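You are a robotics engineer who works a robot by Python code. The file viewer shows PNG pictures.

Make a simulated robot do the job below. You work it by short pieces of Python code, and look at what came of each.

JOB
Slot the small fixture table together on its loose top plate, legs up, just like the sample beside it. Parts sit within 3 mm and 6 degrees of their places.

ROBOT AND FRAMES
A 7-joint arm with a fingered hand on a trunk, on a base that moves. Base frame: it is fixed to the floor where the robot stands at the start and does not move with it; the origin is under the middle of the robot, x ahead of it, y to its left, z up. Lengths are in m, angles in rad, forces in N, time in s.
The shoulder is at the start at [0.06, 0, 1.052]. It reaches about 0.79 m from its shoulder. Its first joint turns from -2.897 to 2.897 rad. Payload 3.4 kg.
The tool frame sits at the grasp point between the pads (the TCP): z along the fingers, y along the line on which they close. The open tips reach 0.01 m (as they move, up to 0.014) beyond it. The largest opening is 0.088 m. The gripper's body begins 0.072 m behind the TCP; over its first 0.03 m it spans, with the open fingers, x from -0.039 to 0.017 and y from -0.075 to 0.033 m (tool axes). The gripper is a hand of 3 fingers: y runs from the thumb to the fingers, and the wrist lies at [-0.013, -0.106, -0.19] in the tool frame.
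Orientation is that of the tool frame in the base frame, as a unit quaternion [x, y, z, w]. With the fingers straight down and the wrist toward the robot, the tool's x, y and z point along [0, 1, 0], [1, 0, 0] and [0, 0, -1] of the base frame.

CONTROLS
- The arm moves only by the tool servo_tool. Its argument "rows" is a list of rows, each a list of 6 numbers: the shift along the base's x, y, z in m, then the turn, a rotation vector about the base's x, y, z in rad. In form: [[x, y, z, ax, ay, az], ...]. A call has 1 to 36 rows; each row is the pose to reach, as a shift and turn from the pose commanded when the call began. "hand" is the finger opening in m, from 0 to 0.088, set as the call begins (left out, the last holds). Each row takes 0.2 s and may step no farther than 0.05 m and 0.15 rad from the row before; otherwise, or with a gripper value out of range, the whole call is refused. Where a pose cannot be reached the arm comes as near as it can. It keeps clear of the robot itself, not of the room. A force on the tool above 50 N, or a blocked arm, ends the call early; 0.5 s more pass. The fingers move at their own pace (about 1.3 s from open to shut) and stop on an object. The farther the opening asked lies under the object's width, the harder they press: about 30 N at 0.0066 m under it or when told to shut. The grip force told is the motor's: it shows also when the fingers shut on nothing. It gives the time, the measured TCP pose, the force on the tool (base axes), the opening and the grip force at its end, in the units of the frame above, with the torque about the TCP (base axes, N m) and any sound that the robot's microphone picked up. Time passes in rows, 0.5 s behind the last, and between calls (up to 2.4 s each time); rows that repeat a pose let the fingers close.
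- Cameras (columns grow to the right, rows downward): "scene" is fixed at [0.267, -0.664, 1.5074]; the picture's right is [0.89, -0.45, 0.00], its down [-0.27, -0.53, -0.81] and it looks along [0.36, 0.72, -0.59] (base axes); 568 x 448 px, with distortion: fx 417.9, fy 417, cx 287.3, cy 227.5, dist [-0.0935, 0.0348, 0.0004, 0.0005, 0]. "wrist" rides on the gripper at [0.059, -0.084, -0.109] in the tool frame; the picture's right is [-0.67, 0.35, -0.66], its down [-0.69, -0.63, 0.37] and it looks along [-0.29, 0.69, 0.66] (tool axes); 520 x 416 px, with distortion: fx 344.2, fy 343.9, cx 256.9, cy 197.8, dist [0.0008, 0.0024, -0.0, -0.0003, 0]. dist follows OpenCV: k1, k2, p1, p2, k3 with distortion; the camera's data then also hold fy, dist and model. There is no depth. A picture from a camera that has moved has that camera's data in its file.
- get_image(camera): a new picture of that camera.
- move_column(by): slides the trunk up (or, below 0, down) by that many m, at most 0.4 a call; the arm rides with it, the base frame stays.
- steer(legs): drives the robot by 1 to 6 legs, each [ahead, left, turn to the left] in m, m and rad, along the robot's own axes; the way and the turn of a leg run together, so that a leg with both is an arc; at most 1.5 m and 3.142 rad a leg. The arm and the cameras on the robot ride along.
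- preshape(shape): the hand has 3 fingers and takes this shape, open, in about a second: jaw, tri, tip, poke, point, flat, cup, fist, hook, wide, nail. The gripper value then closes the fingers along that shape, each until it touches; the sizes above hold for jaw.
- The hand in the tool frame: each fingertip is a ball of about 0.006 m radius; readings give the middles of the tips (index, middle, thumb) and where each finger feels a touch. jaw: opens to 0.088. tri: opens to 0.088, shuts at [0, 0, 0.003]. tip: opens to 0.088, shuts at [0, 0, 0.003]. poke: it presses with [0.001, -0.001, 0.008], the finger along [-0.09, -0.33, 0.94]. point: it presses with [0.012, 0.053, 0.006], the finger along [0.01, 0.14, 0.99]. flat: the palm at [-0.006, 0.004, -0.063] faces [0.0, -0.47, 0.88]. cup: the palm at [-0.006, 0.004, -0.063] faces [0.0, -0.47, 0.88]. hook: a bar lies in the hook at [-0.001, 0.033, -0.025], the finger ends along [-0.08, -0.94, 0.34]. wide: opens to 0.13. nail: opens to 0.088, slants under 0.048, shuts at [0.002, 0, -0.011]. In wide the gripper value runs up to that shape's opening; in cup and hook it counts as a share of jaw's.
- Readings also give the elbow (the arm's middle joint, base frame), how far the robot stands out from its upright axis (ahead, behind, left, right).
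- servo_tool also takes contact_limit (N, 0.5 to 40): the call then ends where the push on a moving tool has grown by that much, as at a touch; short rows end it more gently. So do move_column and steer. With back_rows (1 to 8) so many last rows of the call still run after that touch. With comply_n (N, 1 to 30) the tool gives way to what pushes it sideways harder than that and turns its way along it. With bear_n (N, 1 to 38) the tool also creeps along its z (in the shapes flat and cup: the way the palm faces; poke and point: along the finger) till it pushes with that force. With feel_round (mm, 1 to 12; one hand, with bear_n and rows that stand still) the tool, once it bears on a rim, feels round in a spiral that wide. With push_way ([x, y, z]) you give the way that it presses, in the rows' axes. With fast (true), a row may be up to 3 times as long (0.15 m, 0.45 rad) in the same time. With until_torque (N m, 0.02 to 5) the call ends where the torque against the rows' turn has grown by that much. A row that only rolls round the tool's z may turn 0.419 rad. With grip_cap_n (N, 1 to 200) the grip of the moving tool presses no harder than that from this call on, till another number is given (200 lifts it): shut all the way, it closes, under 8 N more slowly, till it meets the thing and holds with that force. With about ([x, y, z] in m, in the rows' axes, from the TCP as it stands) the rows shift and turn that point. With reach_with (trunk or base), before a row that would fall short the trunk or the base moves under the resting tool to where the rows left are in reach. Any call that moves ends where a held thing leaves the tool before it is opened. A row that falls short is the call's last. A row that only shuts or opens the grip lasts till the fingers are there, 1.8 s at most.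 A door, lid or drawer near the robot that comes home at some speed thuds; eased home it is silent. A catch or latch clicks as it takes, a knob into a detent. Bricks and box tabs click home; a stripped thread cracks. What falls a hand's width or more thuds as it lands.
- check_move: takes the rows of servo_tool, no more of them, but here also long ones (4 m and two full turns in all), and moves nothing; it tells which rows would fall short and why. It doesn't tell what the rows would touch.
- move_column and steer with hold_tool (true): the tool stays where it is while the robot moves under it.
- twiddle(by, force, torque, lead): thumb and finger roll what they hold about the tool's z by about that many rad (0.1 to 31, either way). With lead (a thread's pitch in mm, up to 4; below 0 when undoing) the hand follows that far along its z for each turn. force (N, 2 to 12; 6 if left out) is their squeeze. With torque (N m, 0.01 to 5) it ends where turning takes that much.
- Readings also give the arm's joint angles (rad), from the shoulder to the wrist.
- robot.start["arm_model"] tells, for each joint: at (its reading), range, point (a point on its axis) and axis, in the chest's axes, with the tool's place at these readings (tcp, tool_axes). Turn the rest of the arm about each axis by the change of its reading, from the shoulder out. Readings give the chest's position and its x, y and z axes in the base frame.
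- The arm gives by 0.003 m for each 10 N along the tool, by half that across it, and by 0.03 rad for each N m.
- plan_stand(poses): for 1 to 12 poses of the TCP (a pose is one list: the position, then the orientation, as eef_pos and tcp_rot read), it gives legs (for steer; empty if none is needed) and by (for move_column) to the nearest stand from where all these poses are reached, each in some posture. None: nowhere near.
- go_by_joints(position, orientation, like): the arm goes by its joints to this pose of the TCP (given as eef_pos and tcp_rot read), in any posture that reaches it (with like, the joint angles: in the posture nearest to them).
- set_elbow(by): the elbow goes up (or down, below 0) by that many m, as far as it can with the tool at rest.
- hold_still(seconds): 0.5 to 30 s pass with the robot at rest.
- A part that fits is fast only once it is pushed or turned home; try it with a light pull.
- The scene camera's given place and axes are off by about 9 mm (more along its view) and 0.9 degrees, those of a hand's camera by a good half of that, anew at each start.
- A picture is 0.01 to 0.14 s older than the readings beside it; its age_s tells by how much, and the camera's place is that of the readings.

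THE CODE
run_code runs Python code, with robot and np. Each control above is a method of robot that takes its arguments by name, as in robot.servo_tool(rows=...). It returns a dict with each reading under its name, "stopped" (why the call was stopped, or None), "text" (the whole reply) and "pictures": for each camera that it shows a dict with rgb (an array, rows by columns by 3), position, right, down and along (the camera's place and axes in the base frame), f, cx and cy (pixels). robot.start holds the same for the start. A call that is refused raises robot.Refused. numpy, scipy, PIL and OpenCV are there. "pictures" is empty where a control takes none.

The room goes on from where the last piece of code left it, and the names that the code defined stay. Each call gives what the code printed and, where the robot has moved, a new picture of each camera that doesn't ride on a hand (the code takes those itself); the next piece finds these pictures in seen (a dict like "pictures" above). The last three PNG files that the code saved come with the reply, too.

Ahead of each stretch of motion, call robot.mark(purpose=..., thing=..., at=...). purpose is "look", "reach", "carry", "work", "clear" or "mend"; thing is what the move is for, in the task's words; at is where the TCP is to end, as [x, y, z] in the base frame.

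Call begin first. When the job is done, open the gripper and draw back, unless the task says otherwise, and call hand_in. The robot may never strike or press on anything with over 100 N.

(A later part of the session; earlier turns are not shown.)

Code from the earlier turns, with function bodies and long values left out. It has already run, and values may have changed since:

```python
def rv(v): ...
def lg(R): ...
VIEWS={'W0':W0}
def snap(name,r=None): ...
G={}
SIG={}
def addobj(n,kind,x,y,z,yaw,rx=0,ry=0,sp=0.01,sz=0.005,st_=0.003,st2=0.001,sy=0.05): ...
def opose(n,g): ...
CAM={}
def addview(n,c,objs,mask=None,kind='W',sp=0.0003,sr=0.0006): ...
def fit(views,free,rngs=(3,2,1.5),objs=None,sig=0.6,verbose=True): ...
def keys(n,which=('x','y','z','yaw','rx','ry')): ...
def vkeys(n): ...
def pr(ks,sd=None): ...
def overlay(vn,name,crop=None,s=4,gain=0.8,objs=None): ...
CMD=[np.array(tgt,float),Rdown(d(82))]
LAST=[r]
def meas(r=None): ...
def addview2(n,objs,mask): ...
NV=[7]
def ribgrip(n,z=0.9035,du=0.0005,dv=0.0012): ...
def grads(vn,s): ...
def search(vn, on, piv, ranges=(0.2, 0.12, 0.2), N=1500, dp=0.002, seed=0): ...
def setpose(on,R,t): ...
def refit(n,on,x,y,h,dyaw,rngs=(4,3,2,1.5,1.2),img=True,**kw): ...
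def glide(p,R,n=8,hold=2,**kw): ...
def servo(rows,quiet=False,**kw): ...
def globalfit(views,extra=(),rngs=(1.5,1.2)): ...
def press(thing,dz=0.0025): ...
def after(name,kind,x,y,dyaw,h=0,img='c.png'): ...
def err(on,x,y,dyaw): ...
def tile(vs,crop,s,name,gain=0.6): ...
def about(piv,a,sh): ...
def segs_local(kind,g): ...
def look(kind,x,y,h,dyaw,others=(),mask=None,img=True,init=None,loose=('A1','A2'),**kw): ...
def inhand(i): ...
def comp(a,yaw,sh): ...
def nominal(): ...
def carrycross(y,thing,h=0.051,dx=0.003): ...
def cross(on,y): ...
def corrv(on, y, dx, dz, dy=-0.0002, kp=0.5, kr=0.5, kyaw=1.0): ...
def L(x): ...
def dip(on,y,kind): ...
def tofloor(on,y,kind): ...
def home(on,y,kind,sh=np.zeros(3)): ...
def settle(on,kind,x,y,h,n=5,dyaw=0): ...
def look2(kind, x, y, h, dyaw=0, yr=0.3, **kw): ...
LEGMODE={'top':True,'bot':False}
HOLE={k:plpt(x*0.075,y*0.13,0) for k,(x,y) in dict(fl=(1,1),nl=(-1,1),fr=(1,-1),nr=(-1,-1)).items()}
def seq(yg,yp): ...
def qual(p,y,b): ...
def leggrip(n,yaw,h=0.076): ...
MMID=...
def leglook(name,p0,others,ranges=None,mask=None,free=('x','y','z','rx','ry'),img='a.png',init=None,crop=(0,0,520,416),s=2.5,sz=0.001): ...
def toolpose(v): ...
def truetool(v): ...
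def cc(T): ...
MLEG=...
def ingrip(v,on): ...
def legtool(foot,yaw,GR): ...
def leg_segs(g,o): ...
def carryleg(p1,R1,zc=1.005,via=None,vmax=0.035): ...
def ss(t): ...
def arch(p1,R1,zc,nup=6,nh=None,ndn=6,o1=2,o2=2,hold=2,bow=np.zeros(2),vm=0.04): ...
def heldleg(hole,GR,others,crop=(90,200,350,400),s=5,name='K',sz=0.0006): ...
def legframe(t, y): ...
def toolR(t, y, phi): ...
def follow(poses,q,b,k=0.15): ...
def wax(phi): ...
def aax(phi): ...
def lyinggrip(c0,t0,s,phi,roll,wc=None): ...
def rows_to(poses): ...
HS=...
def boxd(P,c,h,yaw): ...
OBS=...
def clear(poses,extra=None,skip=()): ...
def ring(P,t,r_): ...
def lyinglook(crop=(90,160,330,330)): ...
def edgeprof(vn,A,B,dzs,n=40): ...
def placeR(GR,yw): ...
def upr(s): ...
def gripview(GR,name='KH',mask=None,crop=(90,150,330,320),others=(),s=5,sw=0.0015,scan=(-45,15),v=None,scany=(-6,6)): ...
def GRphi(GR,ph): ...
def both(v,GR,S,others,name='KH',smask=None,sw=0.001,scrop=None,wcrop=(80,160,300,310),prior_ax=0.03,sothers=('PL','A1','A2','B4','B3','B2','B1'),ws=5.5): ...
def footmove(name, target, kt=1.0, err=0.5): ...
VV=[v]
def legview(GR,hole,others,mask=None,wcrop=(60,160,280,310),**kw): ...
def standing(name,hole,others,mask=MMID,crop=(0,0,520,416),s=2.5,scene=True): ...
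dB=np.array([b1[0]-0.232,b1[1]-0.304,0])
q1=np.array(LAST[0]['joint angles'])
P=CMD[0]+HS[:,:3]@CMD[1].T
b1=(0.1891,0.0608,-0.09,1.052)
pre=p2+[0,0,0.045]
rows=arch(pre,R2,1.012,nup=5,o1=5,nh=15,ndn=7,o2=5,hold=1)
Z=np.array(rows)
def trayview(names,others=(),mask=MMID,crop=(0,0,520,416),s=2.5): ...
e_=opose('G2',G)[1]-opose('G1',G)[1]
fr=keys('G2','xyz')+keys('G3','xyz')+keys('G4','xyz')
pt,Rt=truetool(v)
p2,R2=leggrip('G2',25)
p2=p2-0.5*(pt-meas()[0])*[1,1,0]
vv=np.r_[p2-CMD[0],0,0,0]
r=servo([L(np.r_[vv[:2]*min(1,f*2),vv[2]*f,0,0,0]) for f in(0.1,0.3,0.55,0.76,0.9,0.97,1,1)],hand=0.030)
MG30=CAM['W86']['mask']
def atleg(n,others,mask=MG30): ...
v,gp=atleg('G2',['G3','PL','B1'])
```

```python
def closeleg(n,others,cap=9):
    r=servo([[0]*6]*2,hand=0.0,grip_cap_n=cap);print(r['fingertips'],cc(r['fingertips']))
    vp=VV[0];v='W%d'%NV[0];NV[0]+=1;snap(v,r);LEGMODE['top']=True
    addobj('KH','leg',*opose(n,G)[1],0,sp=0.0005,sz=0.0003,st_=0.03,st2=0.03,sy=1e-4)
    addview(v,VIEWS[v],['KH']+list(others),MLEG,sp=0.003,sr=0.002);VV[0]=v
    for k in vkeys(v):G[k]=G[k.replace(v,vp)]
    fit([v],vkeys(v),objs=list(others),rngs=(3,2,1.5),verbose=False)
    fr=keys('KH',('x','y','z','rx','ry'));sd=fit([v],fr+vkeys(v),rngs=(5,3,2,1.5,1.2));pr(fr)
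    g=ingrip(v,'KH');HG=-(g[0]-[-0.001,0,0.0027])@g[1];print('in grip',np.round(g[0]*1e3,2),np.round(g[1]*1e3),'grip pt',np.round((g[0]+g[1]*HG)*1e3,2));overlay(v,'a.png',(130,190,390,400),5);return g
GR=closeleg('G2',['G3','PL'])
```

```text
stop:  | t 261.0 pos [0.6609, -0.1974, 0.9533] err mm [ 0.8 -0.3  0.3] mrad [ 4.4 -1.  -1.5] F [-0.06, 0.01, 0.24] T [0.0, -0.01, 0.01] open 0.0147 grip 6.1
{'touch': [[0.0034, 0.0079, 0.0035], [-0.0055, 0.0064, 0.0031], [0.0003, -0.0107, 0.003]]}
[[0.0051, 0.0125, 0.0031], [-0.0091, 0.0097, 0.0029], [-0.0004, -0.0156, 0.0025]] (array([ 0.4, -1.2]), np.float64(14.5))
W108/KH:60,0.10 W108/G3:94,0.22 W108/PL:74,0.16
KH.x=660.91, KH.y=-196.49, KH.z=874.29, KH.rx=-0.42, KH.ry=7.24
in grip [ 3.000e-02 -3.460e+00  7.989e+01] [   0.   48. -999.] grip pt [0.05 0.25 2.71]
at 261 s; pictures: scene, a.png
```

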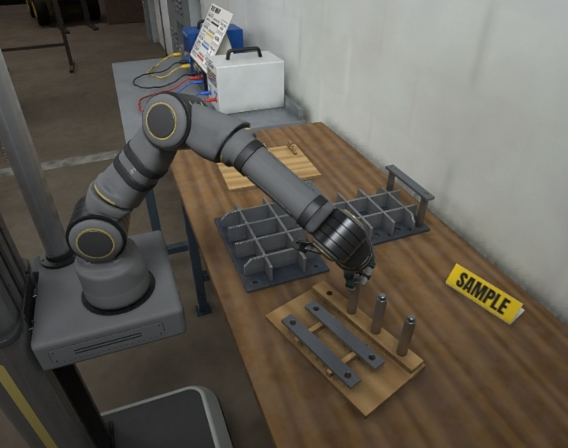

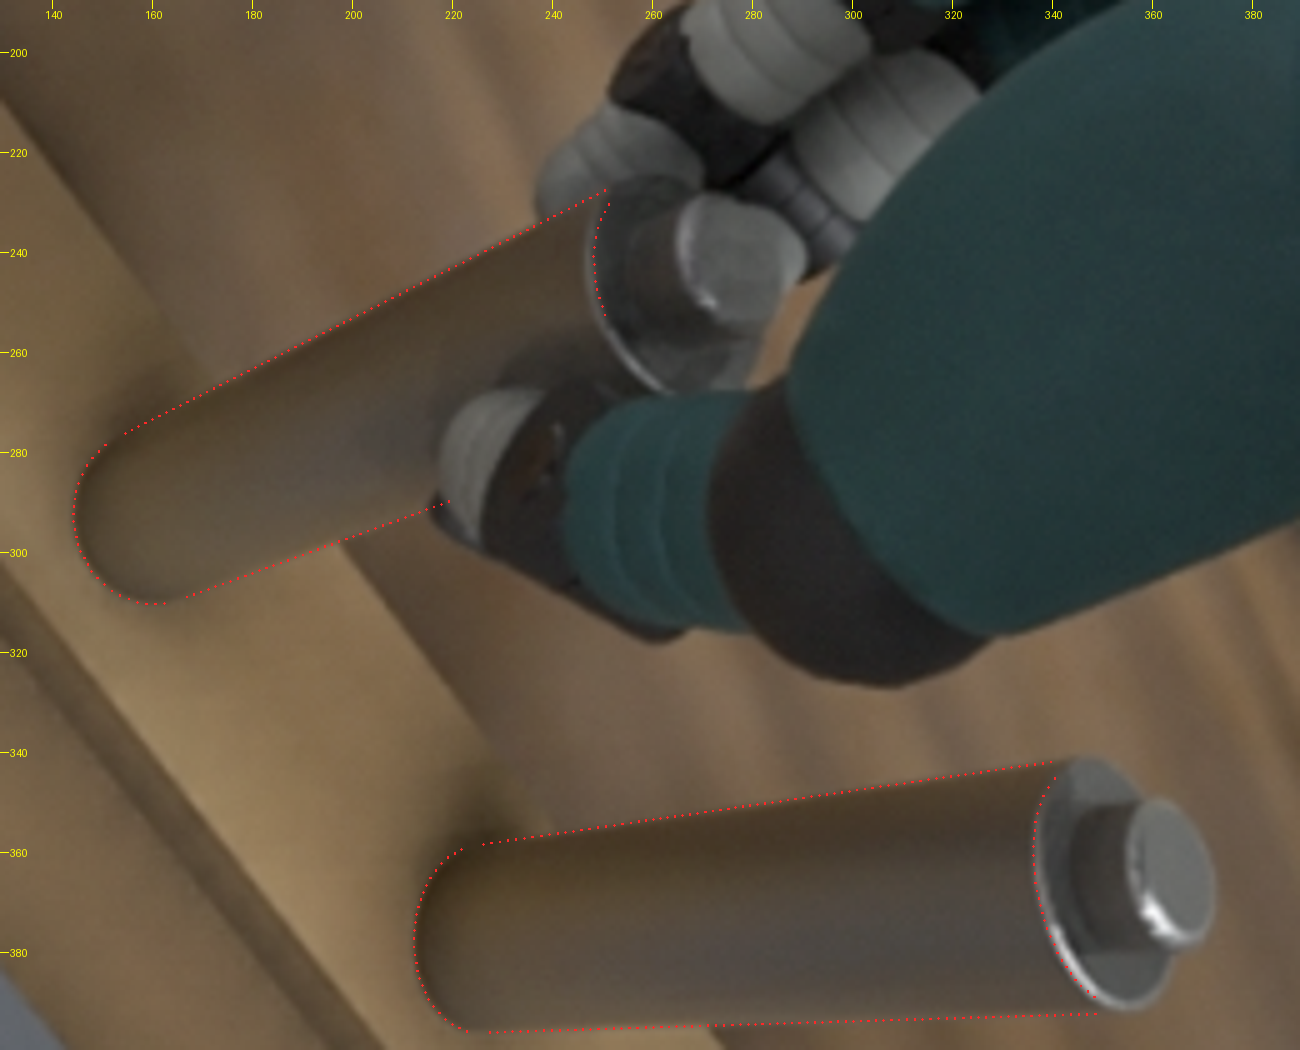

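```python
p1,R1=legtool(HOLE['nl']+[0,0,0.010],85,GR)
robot.mark(purpose='carry',thing='leg',at=list(map(float,p1-[0,0,0.01])))
r=servo([[0,0,z,0,0,0] for z in(0.001,0.003,0.004,0.004,0.004)]);print(r['fingertips'])
def topgrip(GR,crop=(130,190,390,400)):
    v='W%d'%NV[0];NV[0]+=1;snap(v,LAST[0]);addview2(v,['KH'],MLEG);pt,Rt=truetool(v);ax=Rt@GR[1];LEGMODE['top']=True
    addobj('KH','leg',*(pt+Rt@GR[0]),0,rx=-ax[1],ry=ax[0],sp=0.003,sz=0.001,st_=0.04,st2=0.04,sy=1e-4)
    fit([v],keys('KH',('x','y','z','rx','ry')),rngs=(4,3,2,1.5,1.2))
    g=ingrip(v,'KH');HG=-(g[0]-[-0.001,0,0.0027])@g[1];print('in grip',np.round(g[0]*1e3,2),np.round(g[1]*1e3),'grip pt',np.round((g[0]+g[1]*HG)*1e3,2));overlay(v,'a.png',crop,5);return g
g=topgrip(GR)
```

```text
stop:  | t 262.2 pos [0.6602, -0.1989, 0.9571] err mm [ 0.1 -1.8  0.1] mrad [ 4.4 -1.   0.2] F [0.33, 0.26, -2.05] T [0.0, -0.03, 0.01] open 0.0124 grip 9.1
{'touch': [[0.0048, 0.0081, 0.0027], [-0.0066, 0.0057, 0.0027], [0.0001, -0.0107, 0.0024]]}
[[0.0062, 0.0116, 0.0028], [-0.0087, 0.0096, 0.003], [0.0002, -0.0153, 0.0022]]
W109/KH:61,0.13
in grip [ 0.51 -2.87 80.23] [  -1.   36. -999.] grip pt [ 0.41 -0.04  2.7 ]
at 262 s; pictures: scene, a.png
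```

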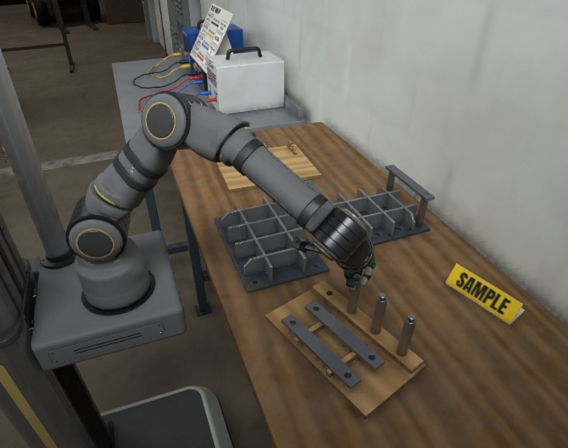

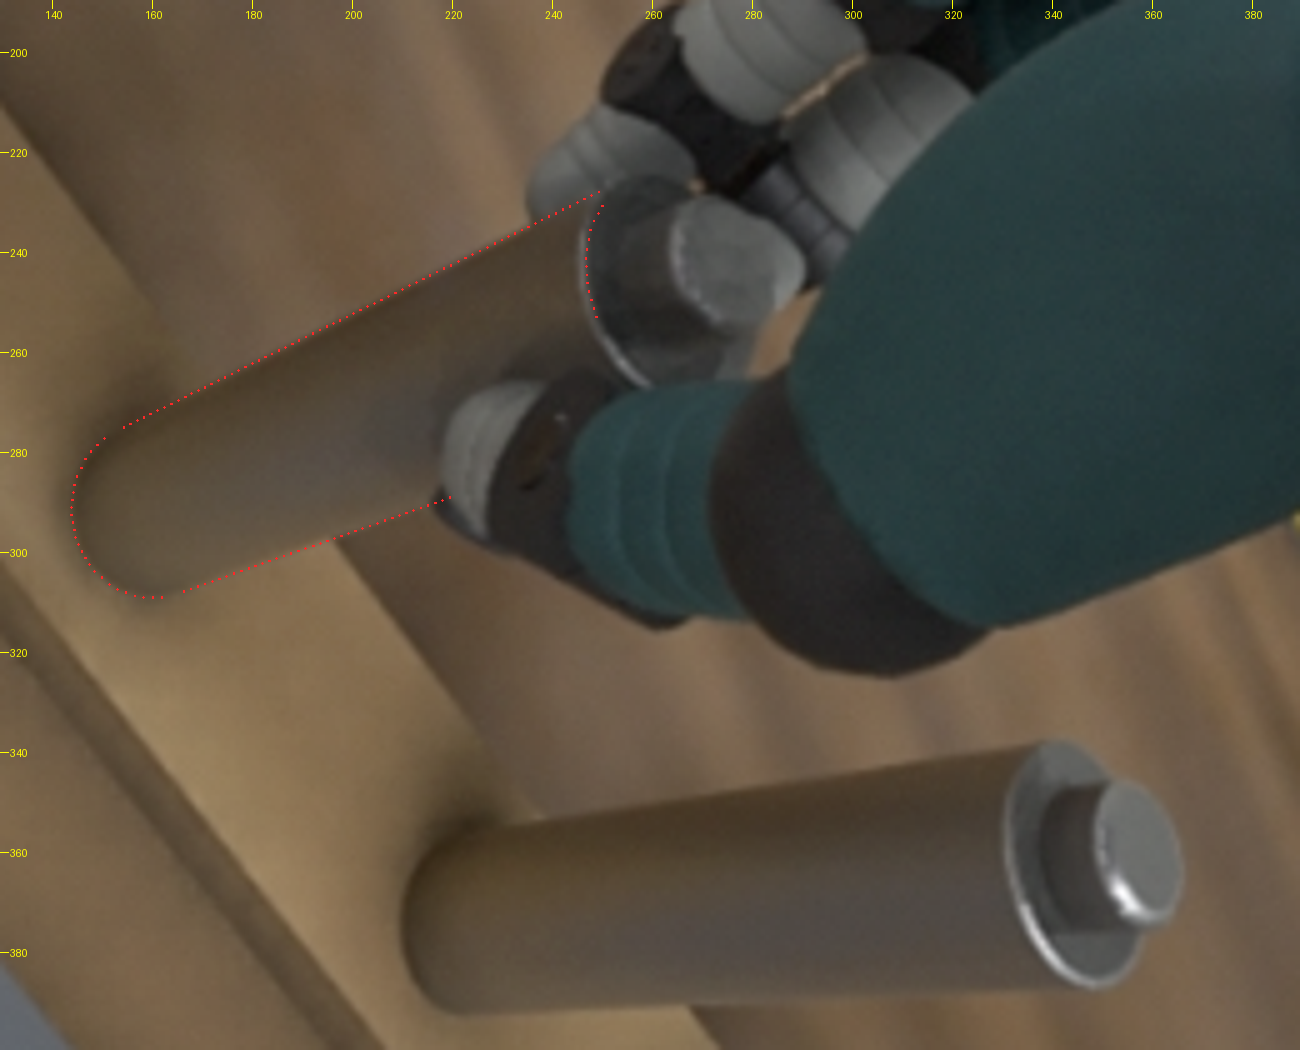

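```python
r=robot.hold_still(seconds=3);LAST[0]=r;print(r['time'],r['fingertips'],r.get('touch'),r['opening'],r['grasp_force'],r.get('mean force'))
g2=topgrip(g)
```

```text
265.2 [[0.0062, 0.0116, 0.0028], [-0.0087, 0.0096, 0.003], [0.0002, -0.0153, 0.0022]] [[0.0046, 0.0074, 0.0025], [-0.0053, 0.0057, 0.0016], [0.0003, -0.0109, 0.0028]] 0.0121 8.4 [0.15, 0.2, -1.99]
W110/KH:58,0.10
in grip [ 0.49 -2.85 80.41] [   0.   38. -999.] grip pt [0.5  0.08 2.7 ]
at 265 s; pictures: scene, a.png
```

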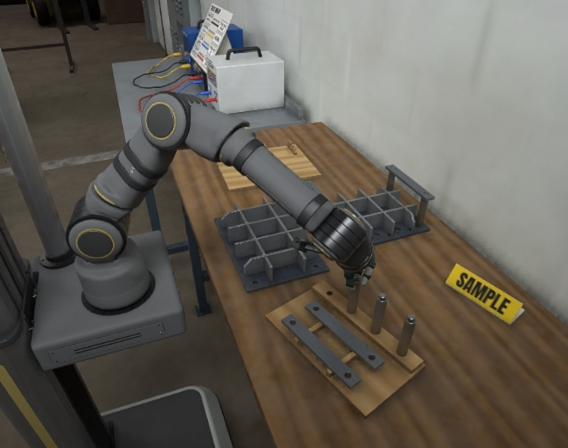

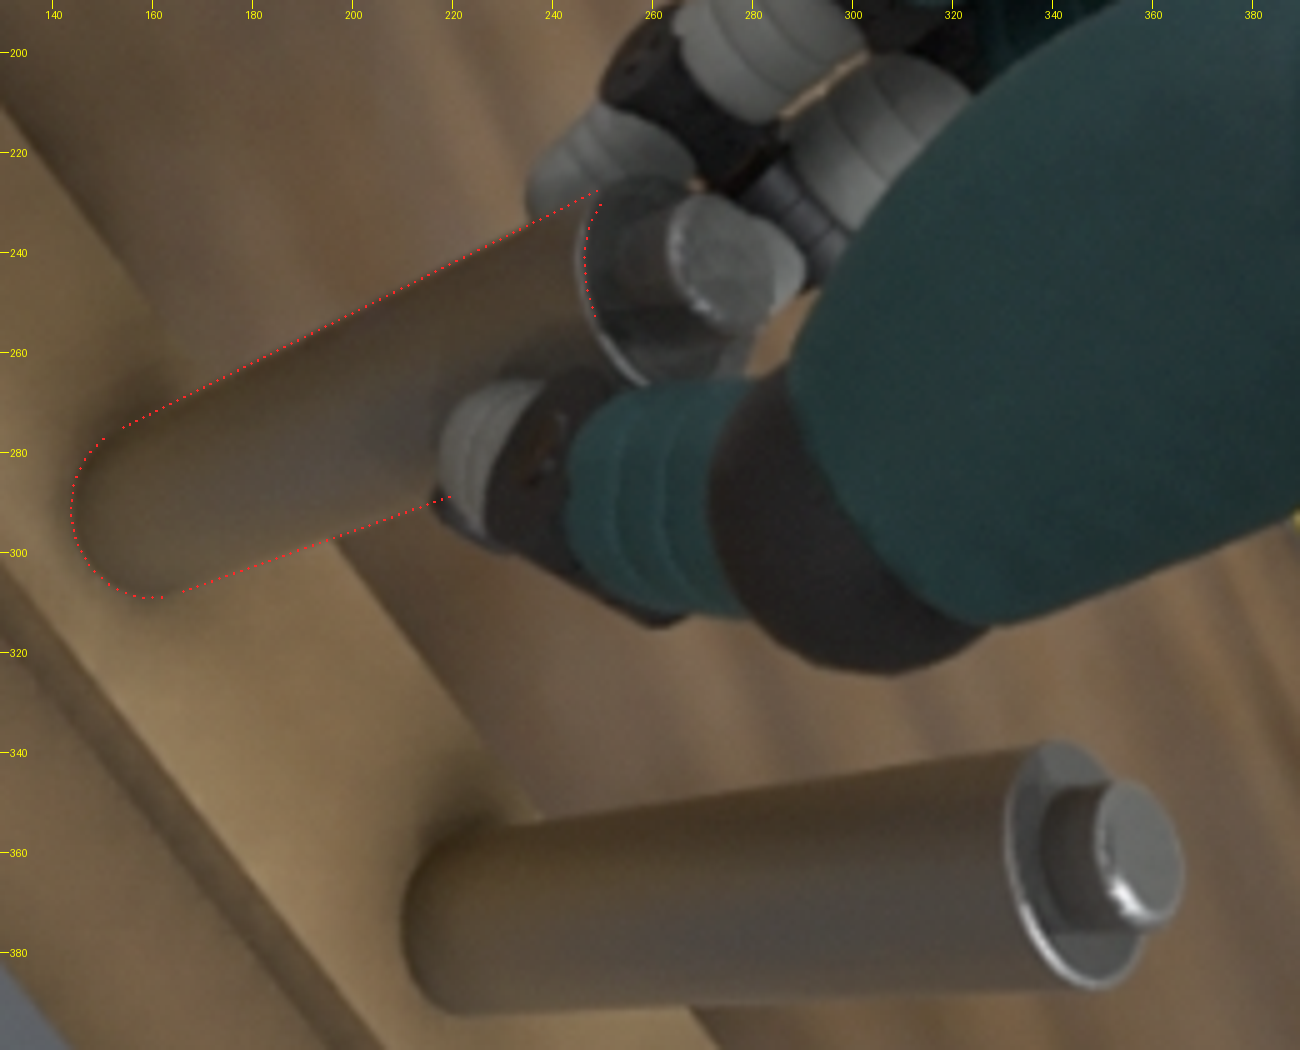

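```python
GR=g2
def tohole(hole,GR,yaw,zc=1.012,h=0.0102,ndn=8,bow=np.zeros(2),dry=False):
    p1,R1=legtool(hole+[0,0,h],yaw,GR)
    rows=arch(p1,R1,zc,nup=6,o1=2,o2=2,ndn=ndn,vm=0.044,hold=2,bow=bow);Z=np.array(rows)
    path=[(CMD[0]+z[:3],rv(z[3:])@CMD[1]) for z in Z]
    ex_=np.array([np.r_[GR[0]+GR[1]*h,r_] for h,r_ in((-0.002,0.0052),(0.008,0.011),(0.045,0.01))])
    cl=clear(path,ex_);print(len(rows),{k:x for k,x in cl.items() if x[0]<40});o=follow([tuple(CMD)]+path,np.array(LAST[0]['joint angles']),b1);print(max(x[1] for x in o),min(x[2] for x in o),o[-1][0])
    t=robot.check_move(rows=rows)['text'];print(t[:100])
    if dry or not t.startswith('every'):return None
    robot.mark(purpose='carry',thing='leg',at=list(map(float,p1-[0,0,h])))
    r=servo(rows);print(r['fingertips'],r['joint angles']);return r
OBS['Lfl']=(HOLE['fl']+[0,0,0.048],np.array([0.01,0.01,0.049]),0)
r=tohole(HOLE['nl'],GR,85)
if r:v,Rk,tk=heldleg(HOLE['nl'],GR,['A1','A2','B4','B3'],name='KH',crop=(40,170,340,410),s=4)
```

```text
29 {'table': (9.0, 26, 19), 'ribsL': (21.0, 23, 20), 'ribsC': (17.0, 23, 20)}
0.0 0.37 [-0.55, 0.08, -0.23, 2.19, 0.93, 0.87, -1.87]
every row is in reach
fingertips at the last pose, as now bent (base frame): [[0.546, 0.254, 0.948],
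stop:  | t 271.1 pos [0.5519, 0.2425, 0.9493] err mm [ 0.5  0.2 -0.1] mrad [ 6.4  1.3 -0.7] F [0.14, 0.15, -2.18] T [0.04, 0.01, 0.03] open 0.0127 grip 8.9
{'touch': [[0.0032, 0.0082, 0.0033], [-0.0059, 0.0055, 0.0026], [-0.0005, -0.011, 0.0019]]}
[[0.0041, 0.0116, 0.0033], [-0.0087, 0.0096, 0.003], [0.0002, -0.0153, 0.0022]] [-0.499, 0.08, -0.18, 2.196, 0.937, 0.873, -1.883]
W111/KH:38,0.18 W111/PL:139,0.24 W111/A1:35,0.20 W111/A2:101,0.14 W111/B4:140,0.18
vW111.0=0.45, vW111.1=0.16, vW111.2=0.13, vW111.3=0.13, vW111.4=0.17, vW111.5=1.43
foot-hole mm [ 1.33  0.07 10.17] tip [ 1.3  -0.02  4.17] lean x,y mrad [ 4. 16.] sd [np.float64(0.44), np.float64(0.42), np.float64(0.59), np.float64(6.85), np.float64(5.56)]
in grip [-0.11 -4.51 80.36] [   2.   61. -998.]
at 271 s; pictures: scene, a.png
```

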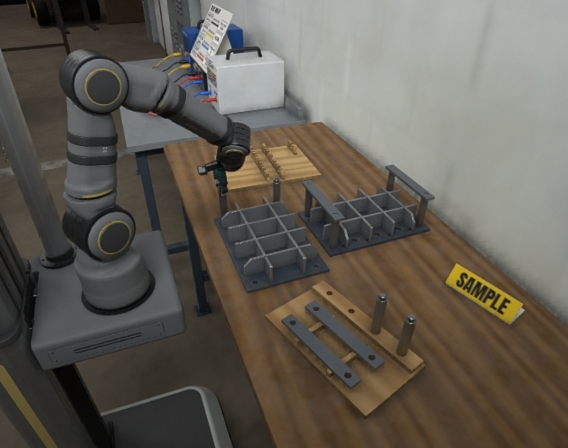

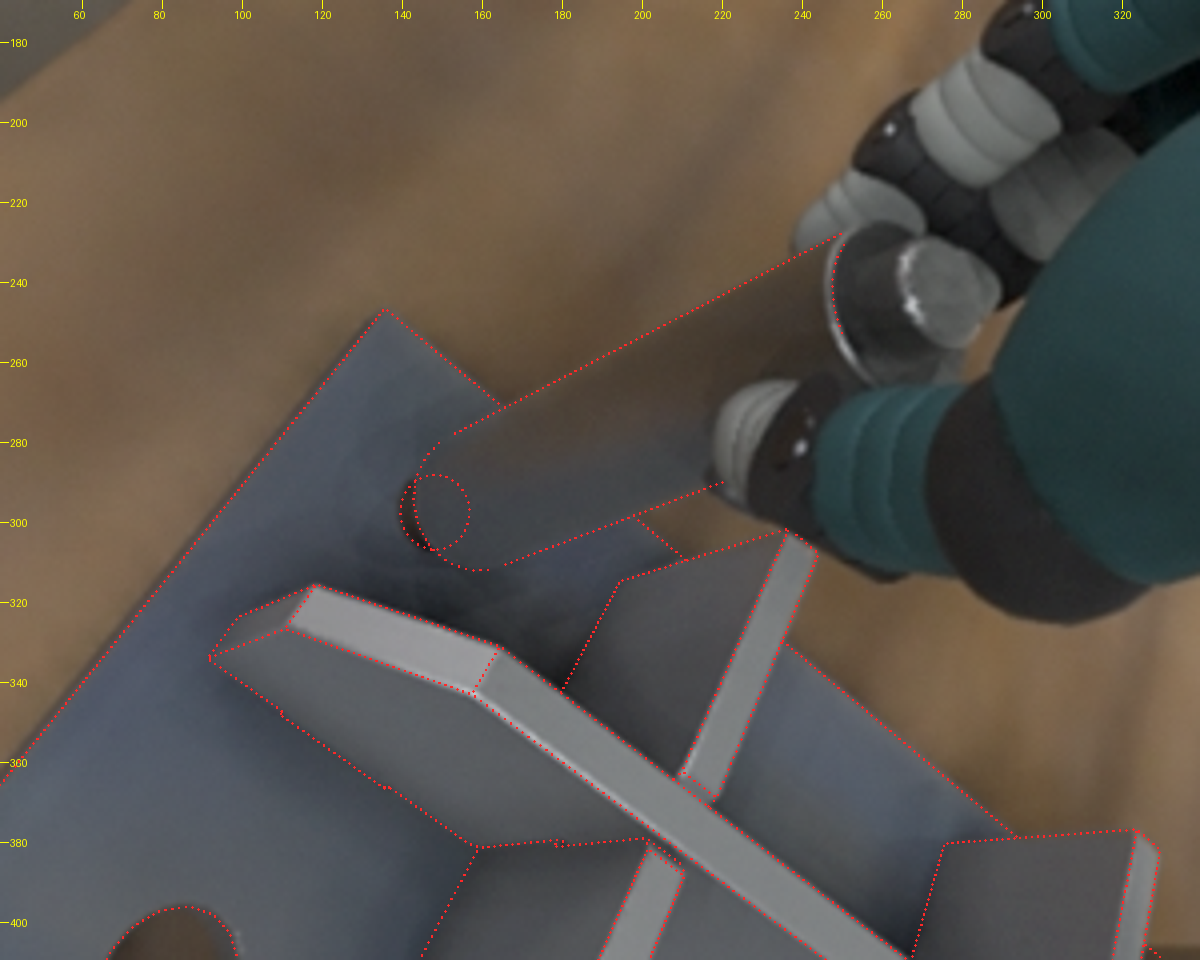

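```python
GR=ingrip(v,'KH')
vv=np.array([-0.0010,0,-0.0026,0,0,0]);r=servo([L(vv*f) for f in(0.35,0.75,1,1,1)]);print(r['fingertips'])
WC=(110,200,310,340)
g=legview(GR,HOLE['nl'],['PL','A1','A2','B4'],mask=MLEG,wcrop=WC,ws=6)
```

```text
stop:  | t 272.2 pos [0.5506, 0.2423, 0.9467] err mm [ 0.2  0.  -0.1] mrad [6.4 1.3 1.3] F [0.65, 0.4, -2.16] T [-0.02, -0.01, -0.01] open 0.0128 grip 8.8
{'touch': [[0.0027, 0.0093, 0.0034], [-0.0056, 0.0065, 0.003], [-0.0002, -0.0112, 0.002]]}
[[0.0041, 0.0116, 0.0033], [-0.0087, 0.0096, 0.003], [0.0002, -0.0153, 0.0022]]
W112/PL:131,0.19 W112/A1:33,0.28 W112/A2:96,0.10 W112/B4:139,0.20
W112/KH:34,0.20 S10/KH:9,0.21
in grip foot [ 0.21 -5.04 80.37] axis [  -4.   68. -998.] phi 0.2 grip pt [-0.1   0.23  2.71] h 77.8 sd [0.49, 0.44, 0.55, 6.07, 6.44]
foot [0.5503 0.242  0.867 ] axis [0.01  0.022 1.   ]
foot-hole [-0.56 -0.5   8.25] tip [-0.62 -0.65  1.75] lean [10. 22.] tool err [0.6 1.1 0.7]
at 272 s; pictures: scene, a.png, b.png
```

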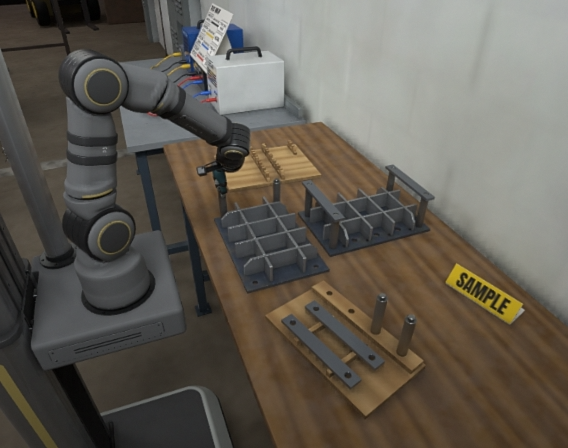

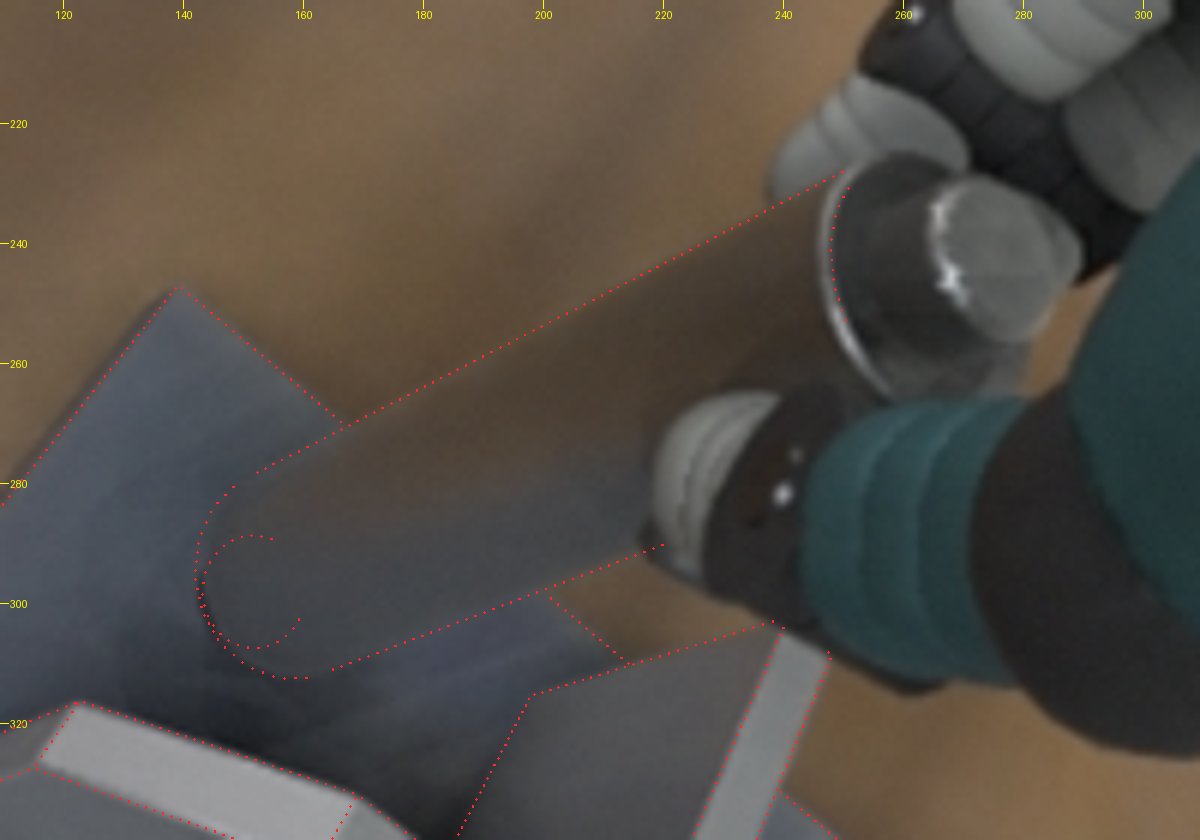

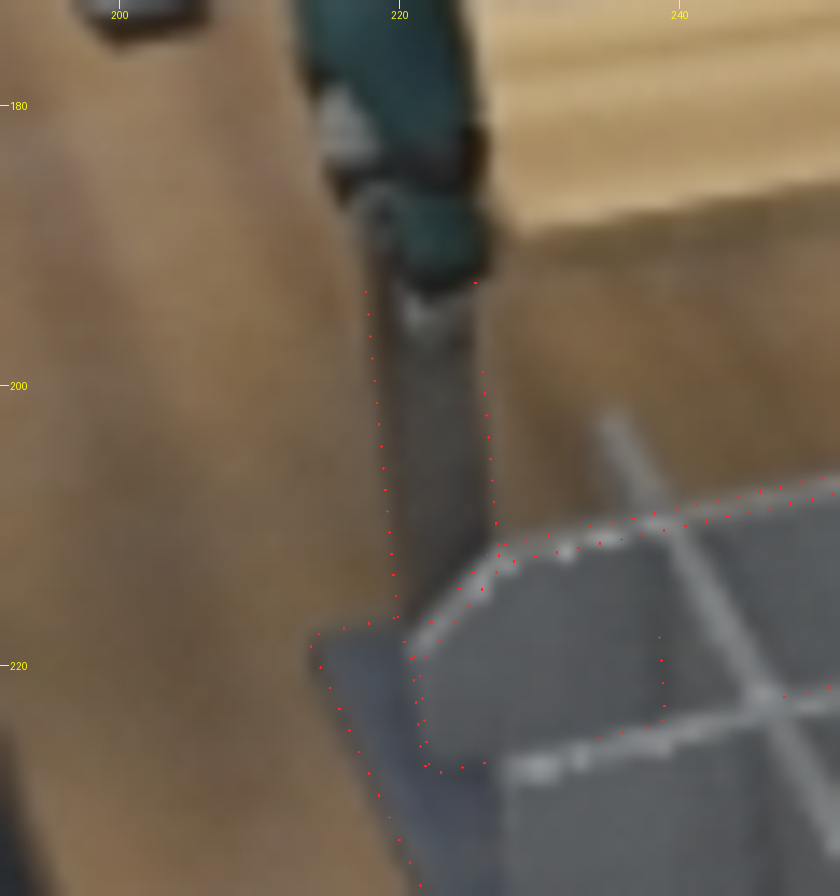

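```python
GR=g
def sink(dx,dy,dz,rot=(0,0),lim=4):
    zs=[0.3,1.0,2.0,3.3]+list(np.arange(4.8,dz,1.5))+[dz,dz]
    rows=[[dx*1e-3*min(1,(i+1)/2),dy*1e-3*min(1,(i+1)/2),-z*1e-3,rot[0]*1e-3*min(1,(i+1)/2),rot[1]*1e-3*min(1,(i+1)/2),0] for i,z in enumerate(zs)]
    return servo(rows,contact_limit=lim)
r=sink(0.25,0.35,10.0)
g=legview(GR,HOLE['nl'],['PL','A1','A2','B4'],mask=MLEG,wcrop=WC,ws=6)
```

```text
stop:  | t 274.4 pos [0.5495, 0.2436, 0.9389] err mm [-1.1  1.   2.1] mrad [6.4 1.3 1.3] F [0.8, 0.2, -0.3] T [0.06, 0.01, -0.03] open 0.0123 grip 9.2
{'touch': [[0.0045, 0.0088, 0.0032], [-0.0072, 0.0052, 0.0027], [-0.0012, -0.0109, 0.0014]]}
W113/PL:133,0.20 W113/A1:36,0.25 W113/A2:88,0.14 W113/B4:142,0.19
W113/KH:32,0.19 S11/KH:7,0.24
in grip foot [-1.45 -3.72 80.47] axis [  12.   50. -999.] phi -0.7 grip pt [-0.5   0.2   2.72] h 77.9 sd [0.35, 0.54, 0.56, 7.18, 4.56]
foot [0.5511 0.2433 0.8573] axis [-0.009  0.007  1.   ]
foot-hole [ 0.26  0.76 -1.4 ] tip [ 0.31  0.72 -7.9 ] lean [-9.  7.] tool err [-0.7  0.9  1.1]
at 274 s; pictures: scene, a.png, b.png
```

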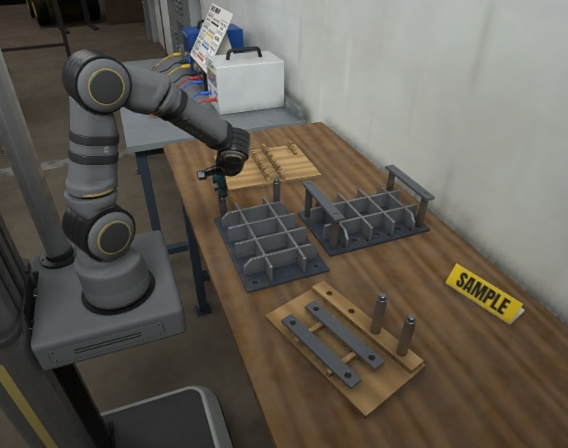

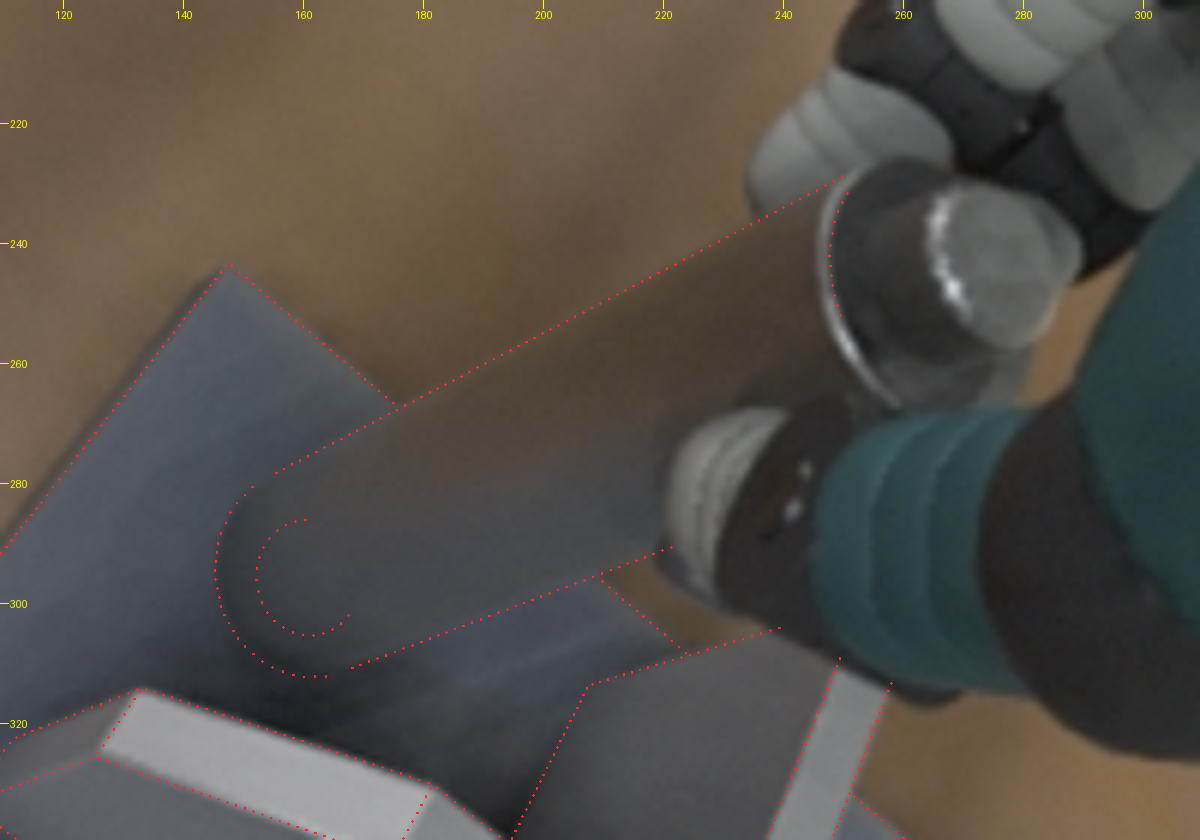

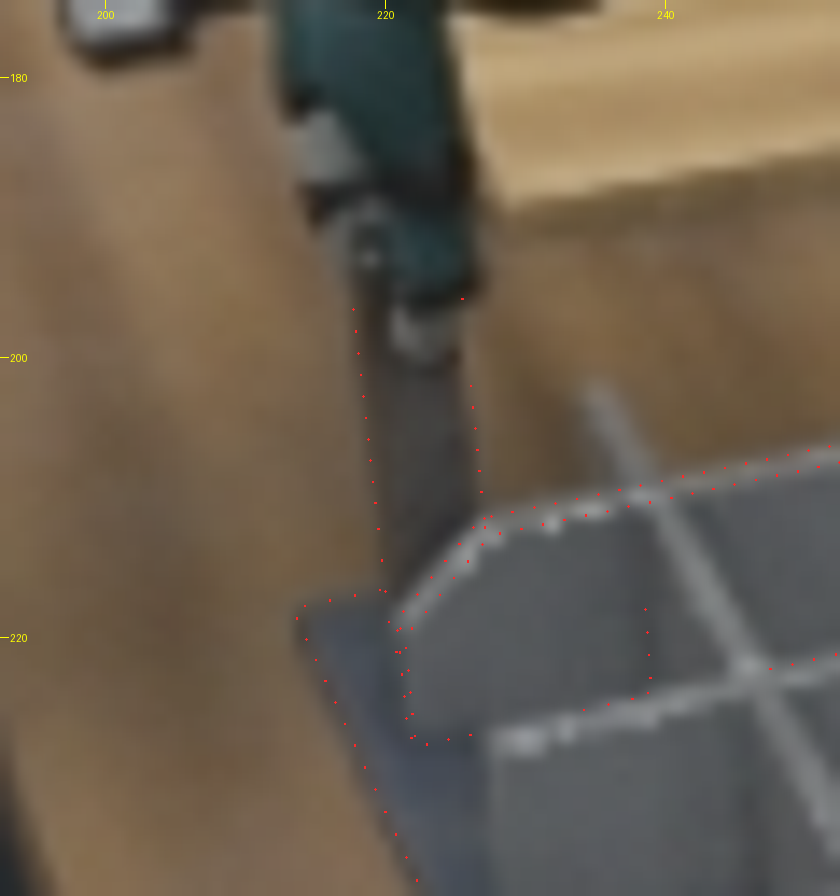

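```python
LOFF=np.array([-0.0004,0.0003,0.0027])
def letgo_and_go(thing,pre,R2,nxt,at,hand=0.034,zc=1.008,pressz=0.0015,nh=None):
    robot.mark(purpose='work',thing=thing,at=list(map(float,CMD[0]-[0,0,pressz])))
    servo([[0,0,-pressz*f,0,0,0] for f in(0.6,1)])
    robot.mark(purpose='clear',thing=thing,at=list(map(float,np.r_[CMD[0][:2],CMD[0][2]+0.035])))
    servo([[0,0,z,0,0,0] for z in(0.002,0.003,0.004,0.009,0.02,0.036)],hand=hand)
    rows=arch(pre,R2,zc,nup=4,o1=3,o2=4,ndn=5,vm=0.046,hold=1,nh=nh);Z=np.array(rows)
    path=[(CMD[0]+z[:3],rv(z[3:])@CMD[1]) for z in Z];cl=clear(path);print(len(rows),{k:x for k,x in cl.items() if x[0]<40})
    t=robot.check_move(rows=rows)['text'];print(t[:100])
    if not t.startswith('every'):return None
    robot.mark(purpose='reach',thing=nxt,at=list(map(float,at)))
    r=servo(rows);print(r['joint angles']);return r
OBS['Lnl']=(HOLE['nl']+[0,0,0.048],np.array([0.01,0.01,0.049]),0)
p2,R2=leggrip('G3',18)
r=letgo_and_go('leg',p2+[0,0,0.045],R2,'leg',p2)
if r:v=trayview(['G3','G4'],['F2'])
```

```text
stop:  | t 275.2 pos [0.5515, 0.2426, 0.9369] err mm [ 0.9 -0.   1.6] mrad [ 8.5  3.2 -2.7] F [0.5, 1.1, 3.6] T [0.01, -0.04, 0.02] open 0.0123 grip 9.0
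{'touch': [[0.0044, 0.0085, 0.003], [-0.0062, 0.0069, 0.0029], [-0.0018, -0.0101, 0.0028]]}
stop:  | t 276.9 pos [0.5481, 0.2445, 0.9733] err mm [-2.5  1.9  2. ] mrad [ 6.4  1.3 -0.7] F [1.2, 1.2, -0.5] T [0.02, 0.01, 0.02] open 0.0319 grip 0.1
21 {'Lnl': (10.4, 0, 2)}
every row is in reach
fingertips at the last pose, as now bent (base frame): [[0.694, -0.249, 0.996]
stop:  | t 282.0 pos [0.6724, -0.2603, 0.9979] err mm [-0.9 -0.1 -0.1] mrad [-0.2 -3.   1.2] F [-0.7, 0.5, -1.2] T [-0.06, -0.01, -0.05] open 0.0319 grip 0.1
[0.3, 0.719, -0.728, 1.276, 1.187, 1.285, -1.625]
W114/G3:48,0.10 W114/G4:15,0.72 W114/F2:72,0.06
vW114.0=0.05, vW114.1=0.55, vW114.2=0.39, vW114.3=0.83, vW114.4=-0.67, vW114.5=-3.34
at 282 s; pictures: scene, a.png
```

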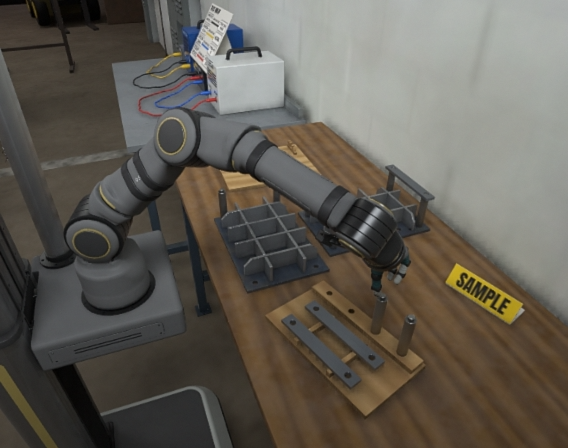

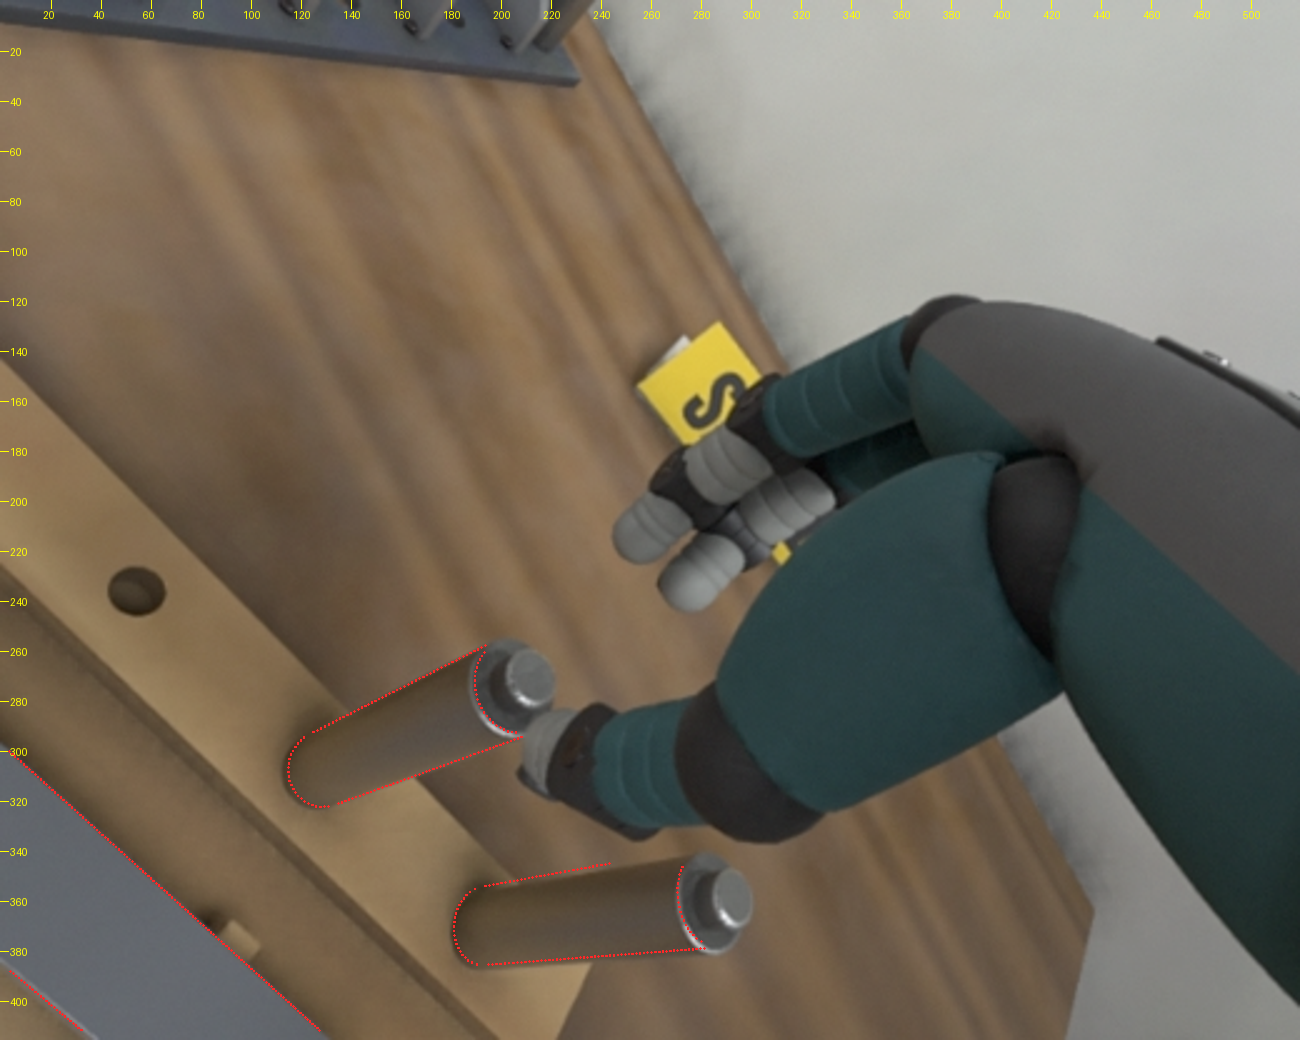

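```python
for k in vkeys(v):G[k]=0;SIG[k]=(0,0.0008)
CAM[v]['objs']=['G3','G4']
sd=fit([v,'W106','W107','S1'],keys('G3','xyz')+keys('G4','xyz')+vkeys(v)+vkeys('W106')+vkeys('W107'),rngs=(4,3,2,1.5,1.2));pr(keys('G3','xyz')+keys('G4','xyz')+vkeys(v))
pt,Rt=truetool(v);print('true-cmd',np.round((pt-CMD[0])*1e3,1))
def downto(n,yaw):
    pt,Rt=truetool(VV[0]);p2,R2=leggrip(n,yaw);p2=p2-0.5*(pt-meas()[0])*[1,1,0]-[0.0003,0,0];vv=np.r_[p2-CMD[0],0,0,0]
    return servo([L(np.r_[vv[:2]*min(1,f*2),vv[2]*f,0,0,0]) for f in(0.1,0.3,0.55,0.76,0.9,0.97,1,1)])
r=downto('G3',18)
v,gp=atleg('G3',['G4'])
```

```text
W114/G3:50,0.24 W114/G4:55,0.34 W106/G2:46,0.17 W106/G3:63,0.27 W106/PL:76,0.18 W106/B1:60,0.15 W107/G2:64,0.14 W107/G3:91,0.22 W107/PL:70,0.18 W107/B1:9,0.54 S1/G3:26,0.45 S1/G4:25,0.35
G3.x=673.80, G3.y=-260.51, G3.z=874.26, G4.x=686.21, G4.y=-324.35, G4.z=874.32, vW114.0=-0.04, vW114.1=-0.13, vW114.2=0.01, vW114.3=0.23, vW114.4=0.02, vW114.5=-0.12
true-cmd [0.3 0.  0.5]
stop:  | t 283.7 pos [0.6717, -0.2628, 0.9544] err mm [-0.7 -2.5  1.5] mrad [-0.2 -3.   1.2] F [-0.2, 0.0, -0.2] T [0.01, 0.0, -0.04] open 0.0319 grip 0.1
W115/G3:69,0.21 W115/G4:81,0.24
vW115.0=0.10, vW115.1=-0.73, vW115.2=0.01, vW115.3=-0.03, vW115.4=-1.20, vW115.5=-1.03
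leg in tool [0.71 1.1  5.72] true-cmd [ 0.3 -1.3  3. ]
at 284 s; pictures: scene, a.png
```

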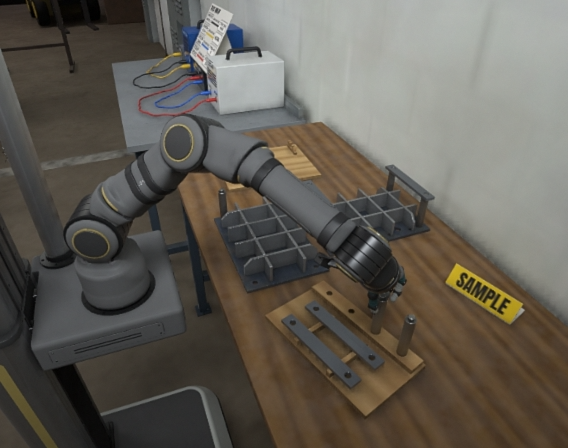

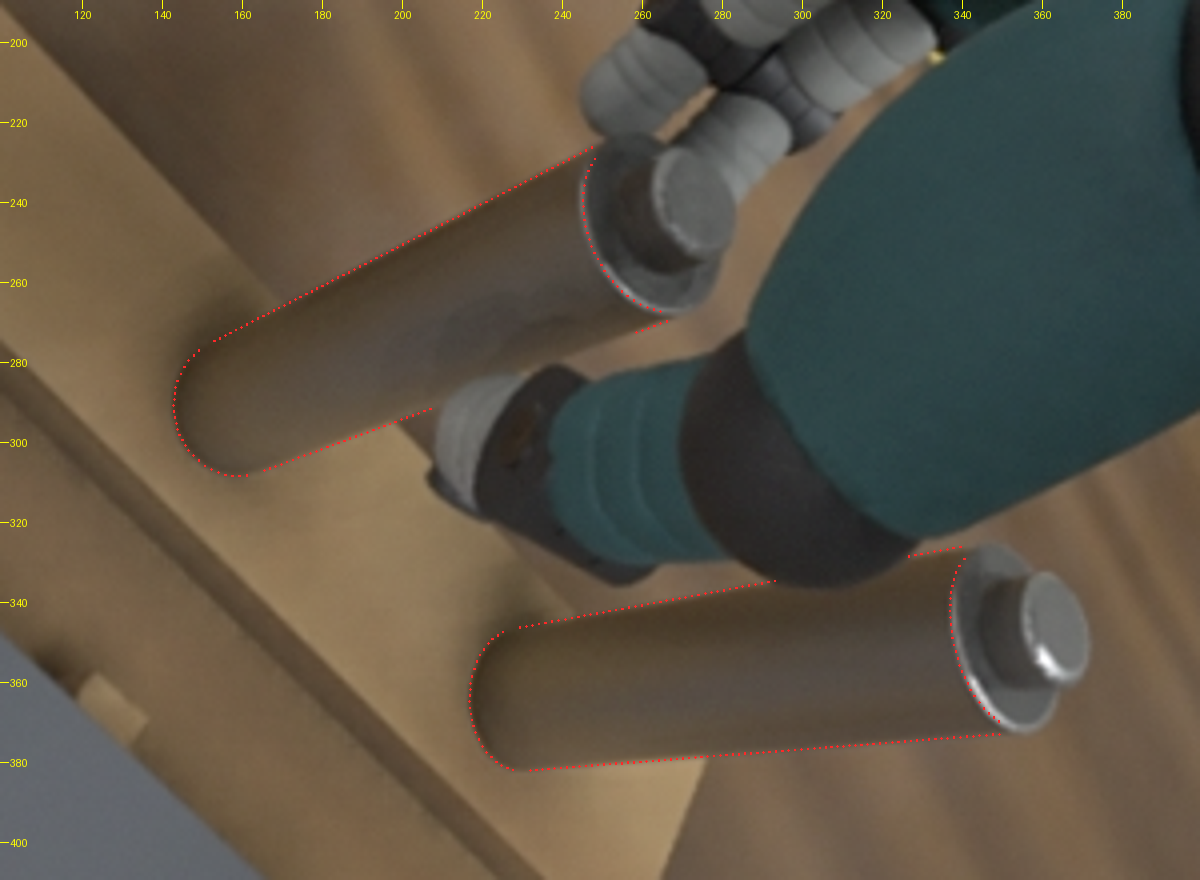

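```python
vv=np.array([0,0.0004,-0.002,0,0,0]);r=servo([L(vv*f) for f in(0.5,1,1)])
v,gp=atleg('G3',['G4'])
if -1.3<gp[0]*1e3<0.6:GR=closeleg('G3',['G4'])
```

```text
stop:  | t 284.3 pos [0.671, -0.2611, 0.953] err mm [-1.4 -1.2  2.1] mrad [-0.2 -3.   4. ] F [0.1, -0.4, 0.3] T [0.01, -0.02, -0.02] open 0.0319 grip 0.0
W116/G3:65,0.22 W116/G4:87,0.23
vW116.0=0.48, vW116.1=-0.49, vW116.2=0.48, vW116.3=0.41, vW116.4=-0.60, vW116.5=-0.26
leg in tool [-0.97  1.14  3.32] true-cmd [-0.2 -0.1  2.6]
stop:  | t 285.9 pos [0.671, -0.2612, 0.9526] err mm [-1.4 -1.3  1.7] mrad [-0.2 -3.   4. ] F [0.04, -0.03, 0.1] T [-0.02, 0.0, -0.02] open 0.0123 grip 8.9
{'touch': [[0.0024, 0.0093, 0.0041], [-0.0068, 0.0086, 0.0039], [-0.0004, -0.0096, 0.0034]]}
[[0.0061, 0.0112, 0.0039], [-0.0084, 0.0115, 0.003], [0.0001, -0.014, 0.0026]] (array([-1.4, -0.3]), np.float64(13.8))
W117/KH:58,0.13 W117/G4:94,0.24
KH.x=673.62, KH.y=-260.12, KH.z=874.19, KH.rx=9.26, KH.ry=6.03
in grip [-0.9  -2.25 79.29] [ -11.   50. -999.] grip pt [-1.73  1.58  2.79]
at 286 s; pictures: scene, a.png
```

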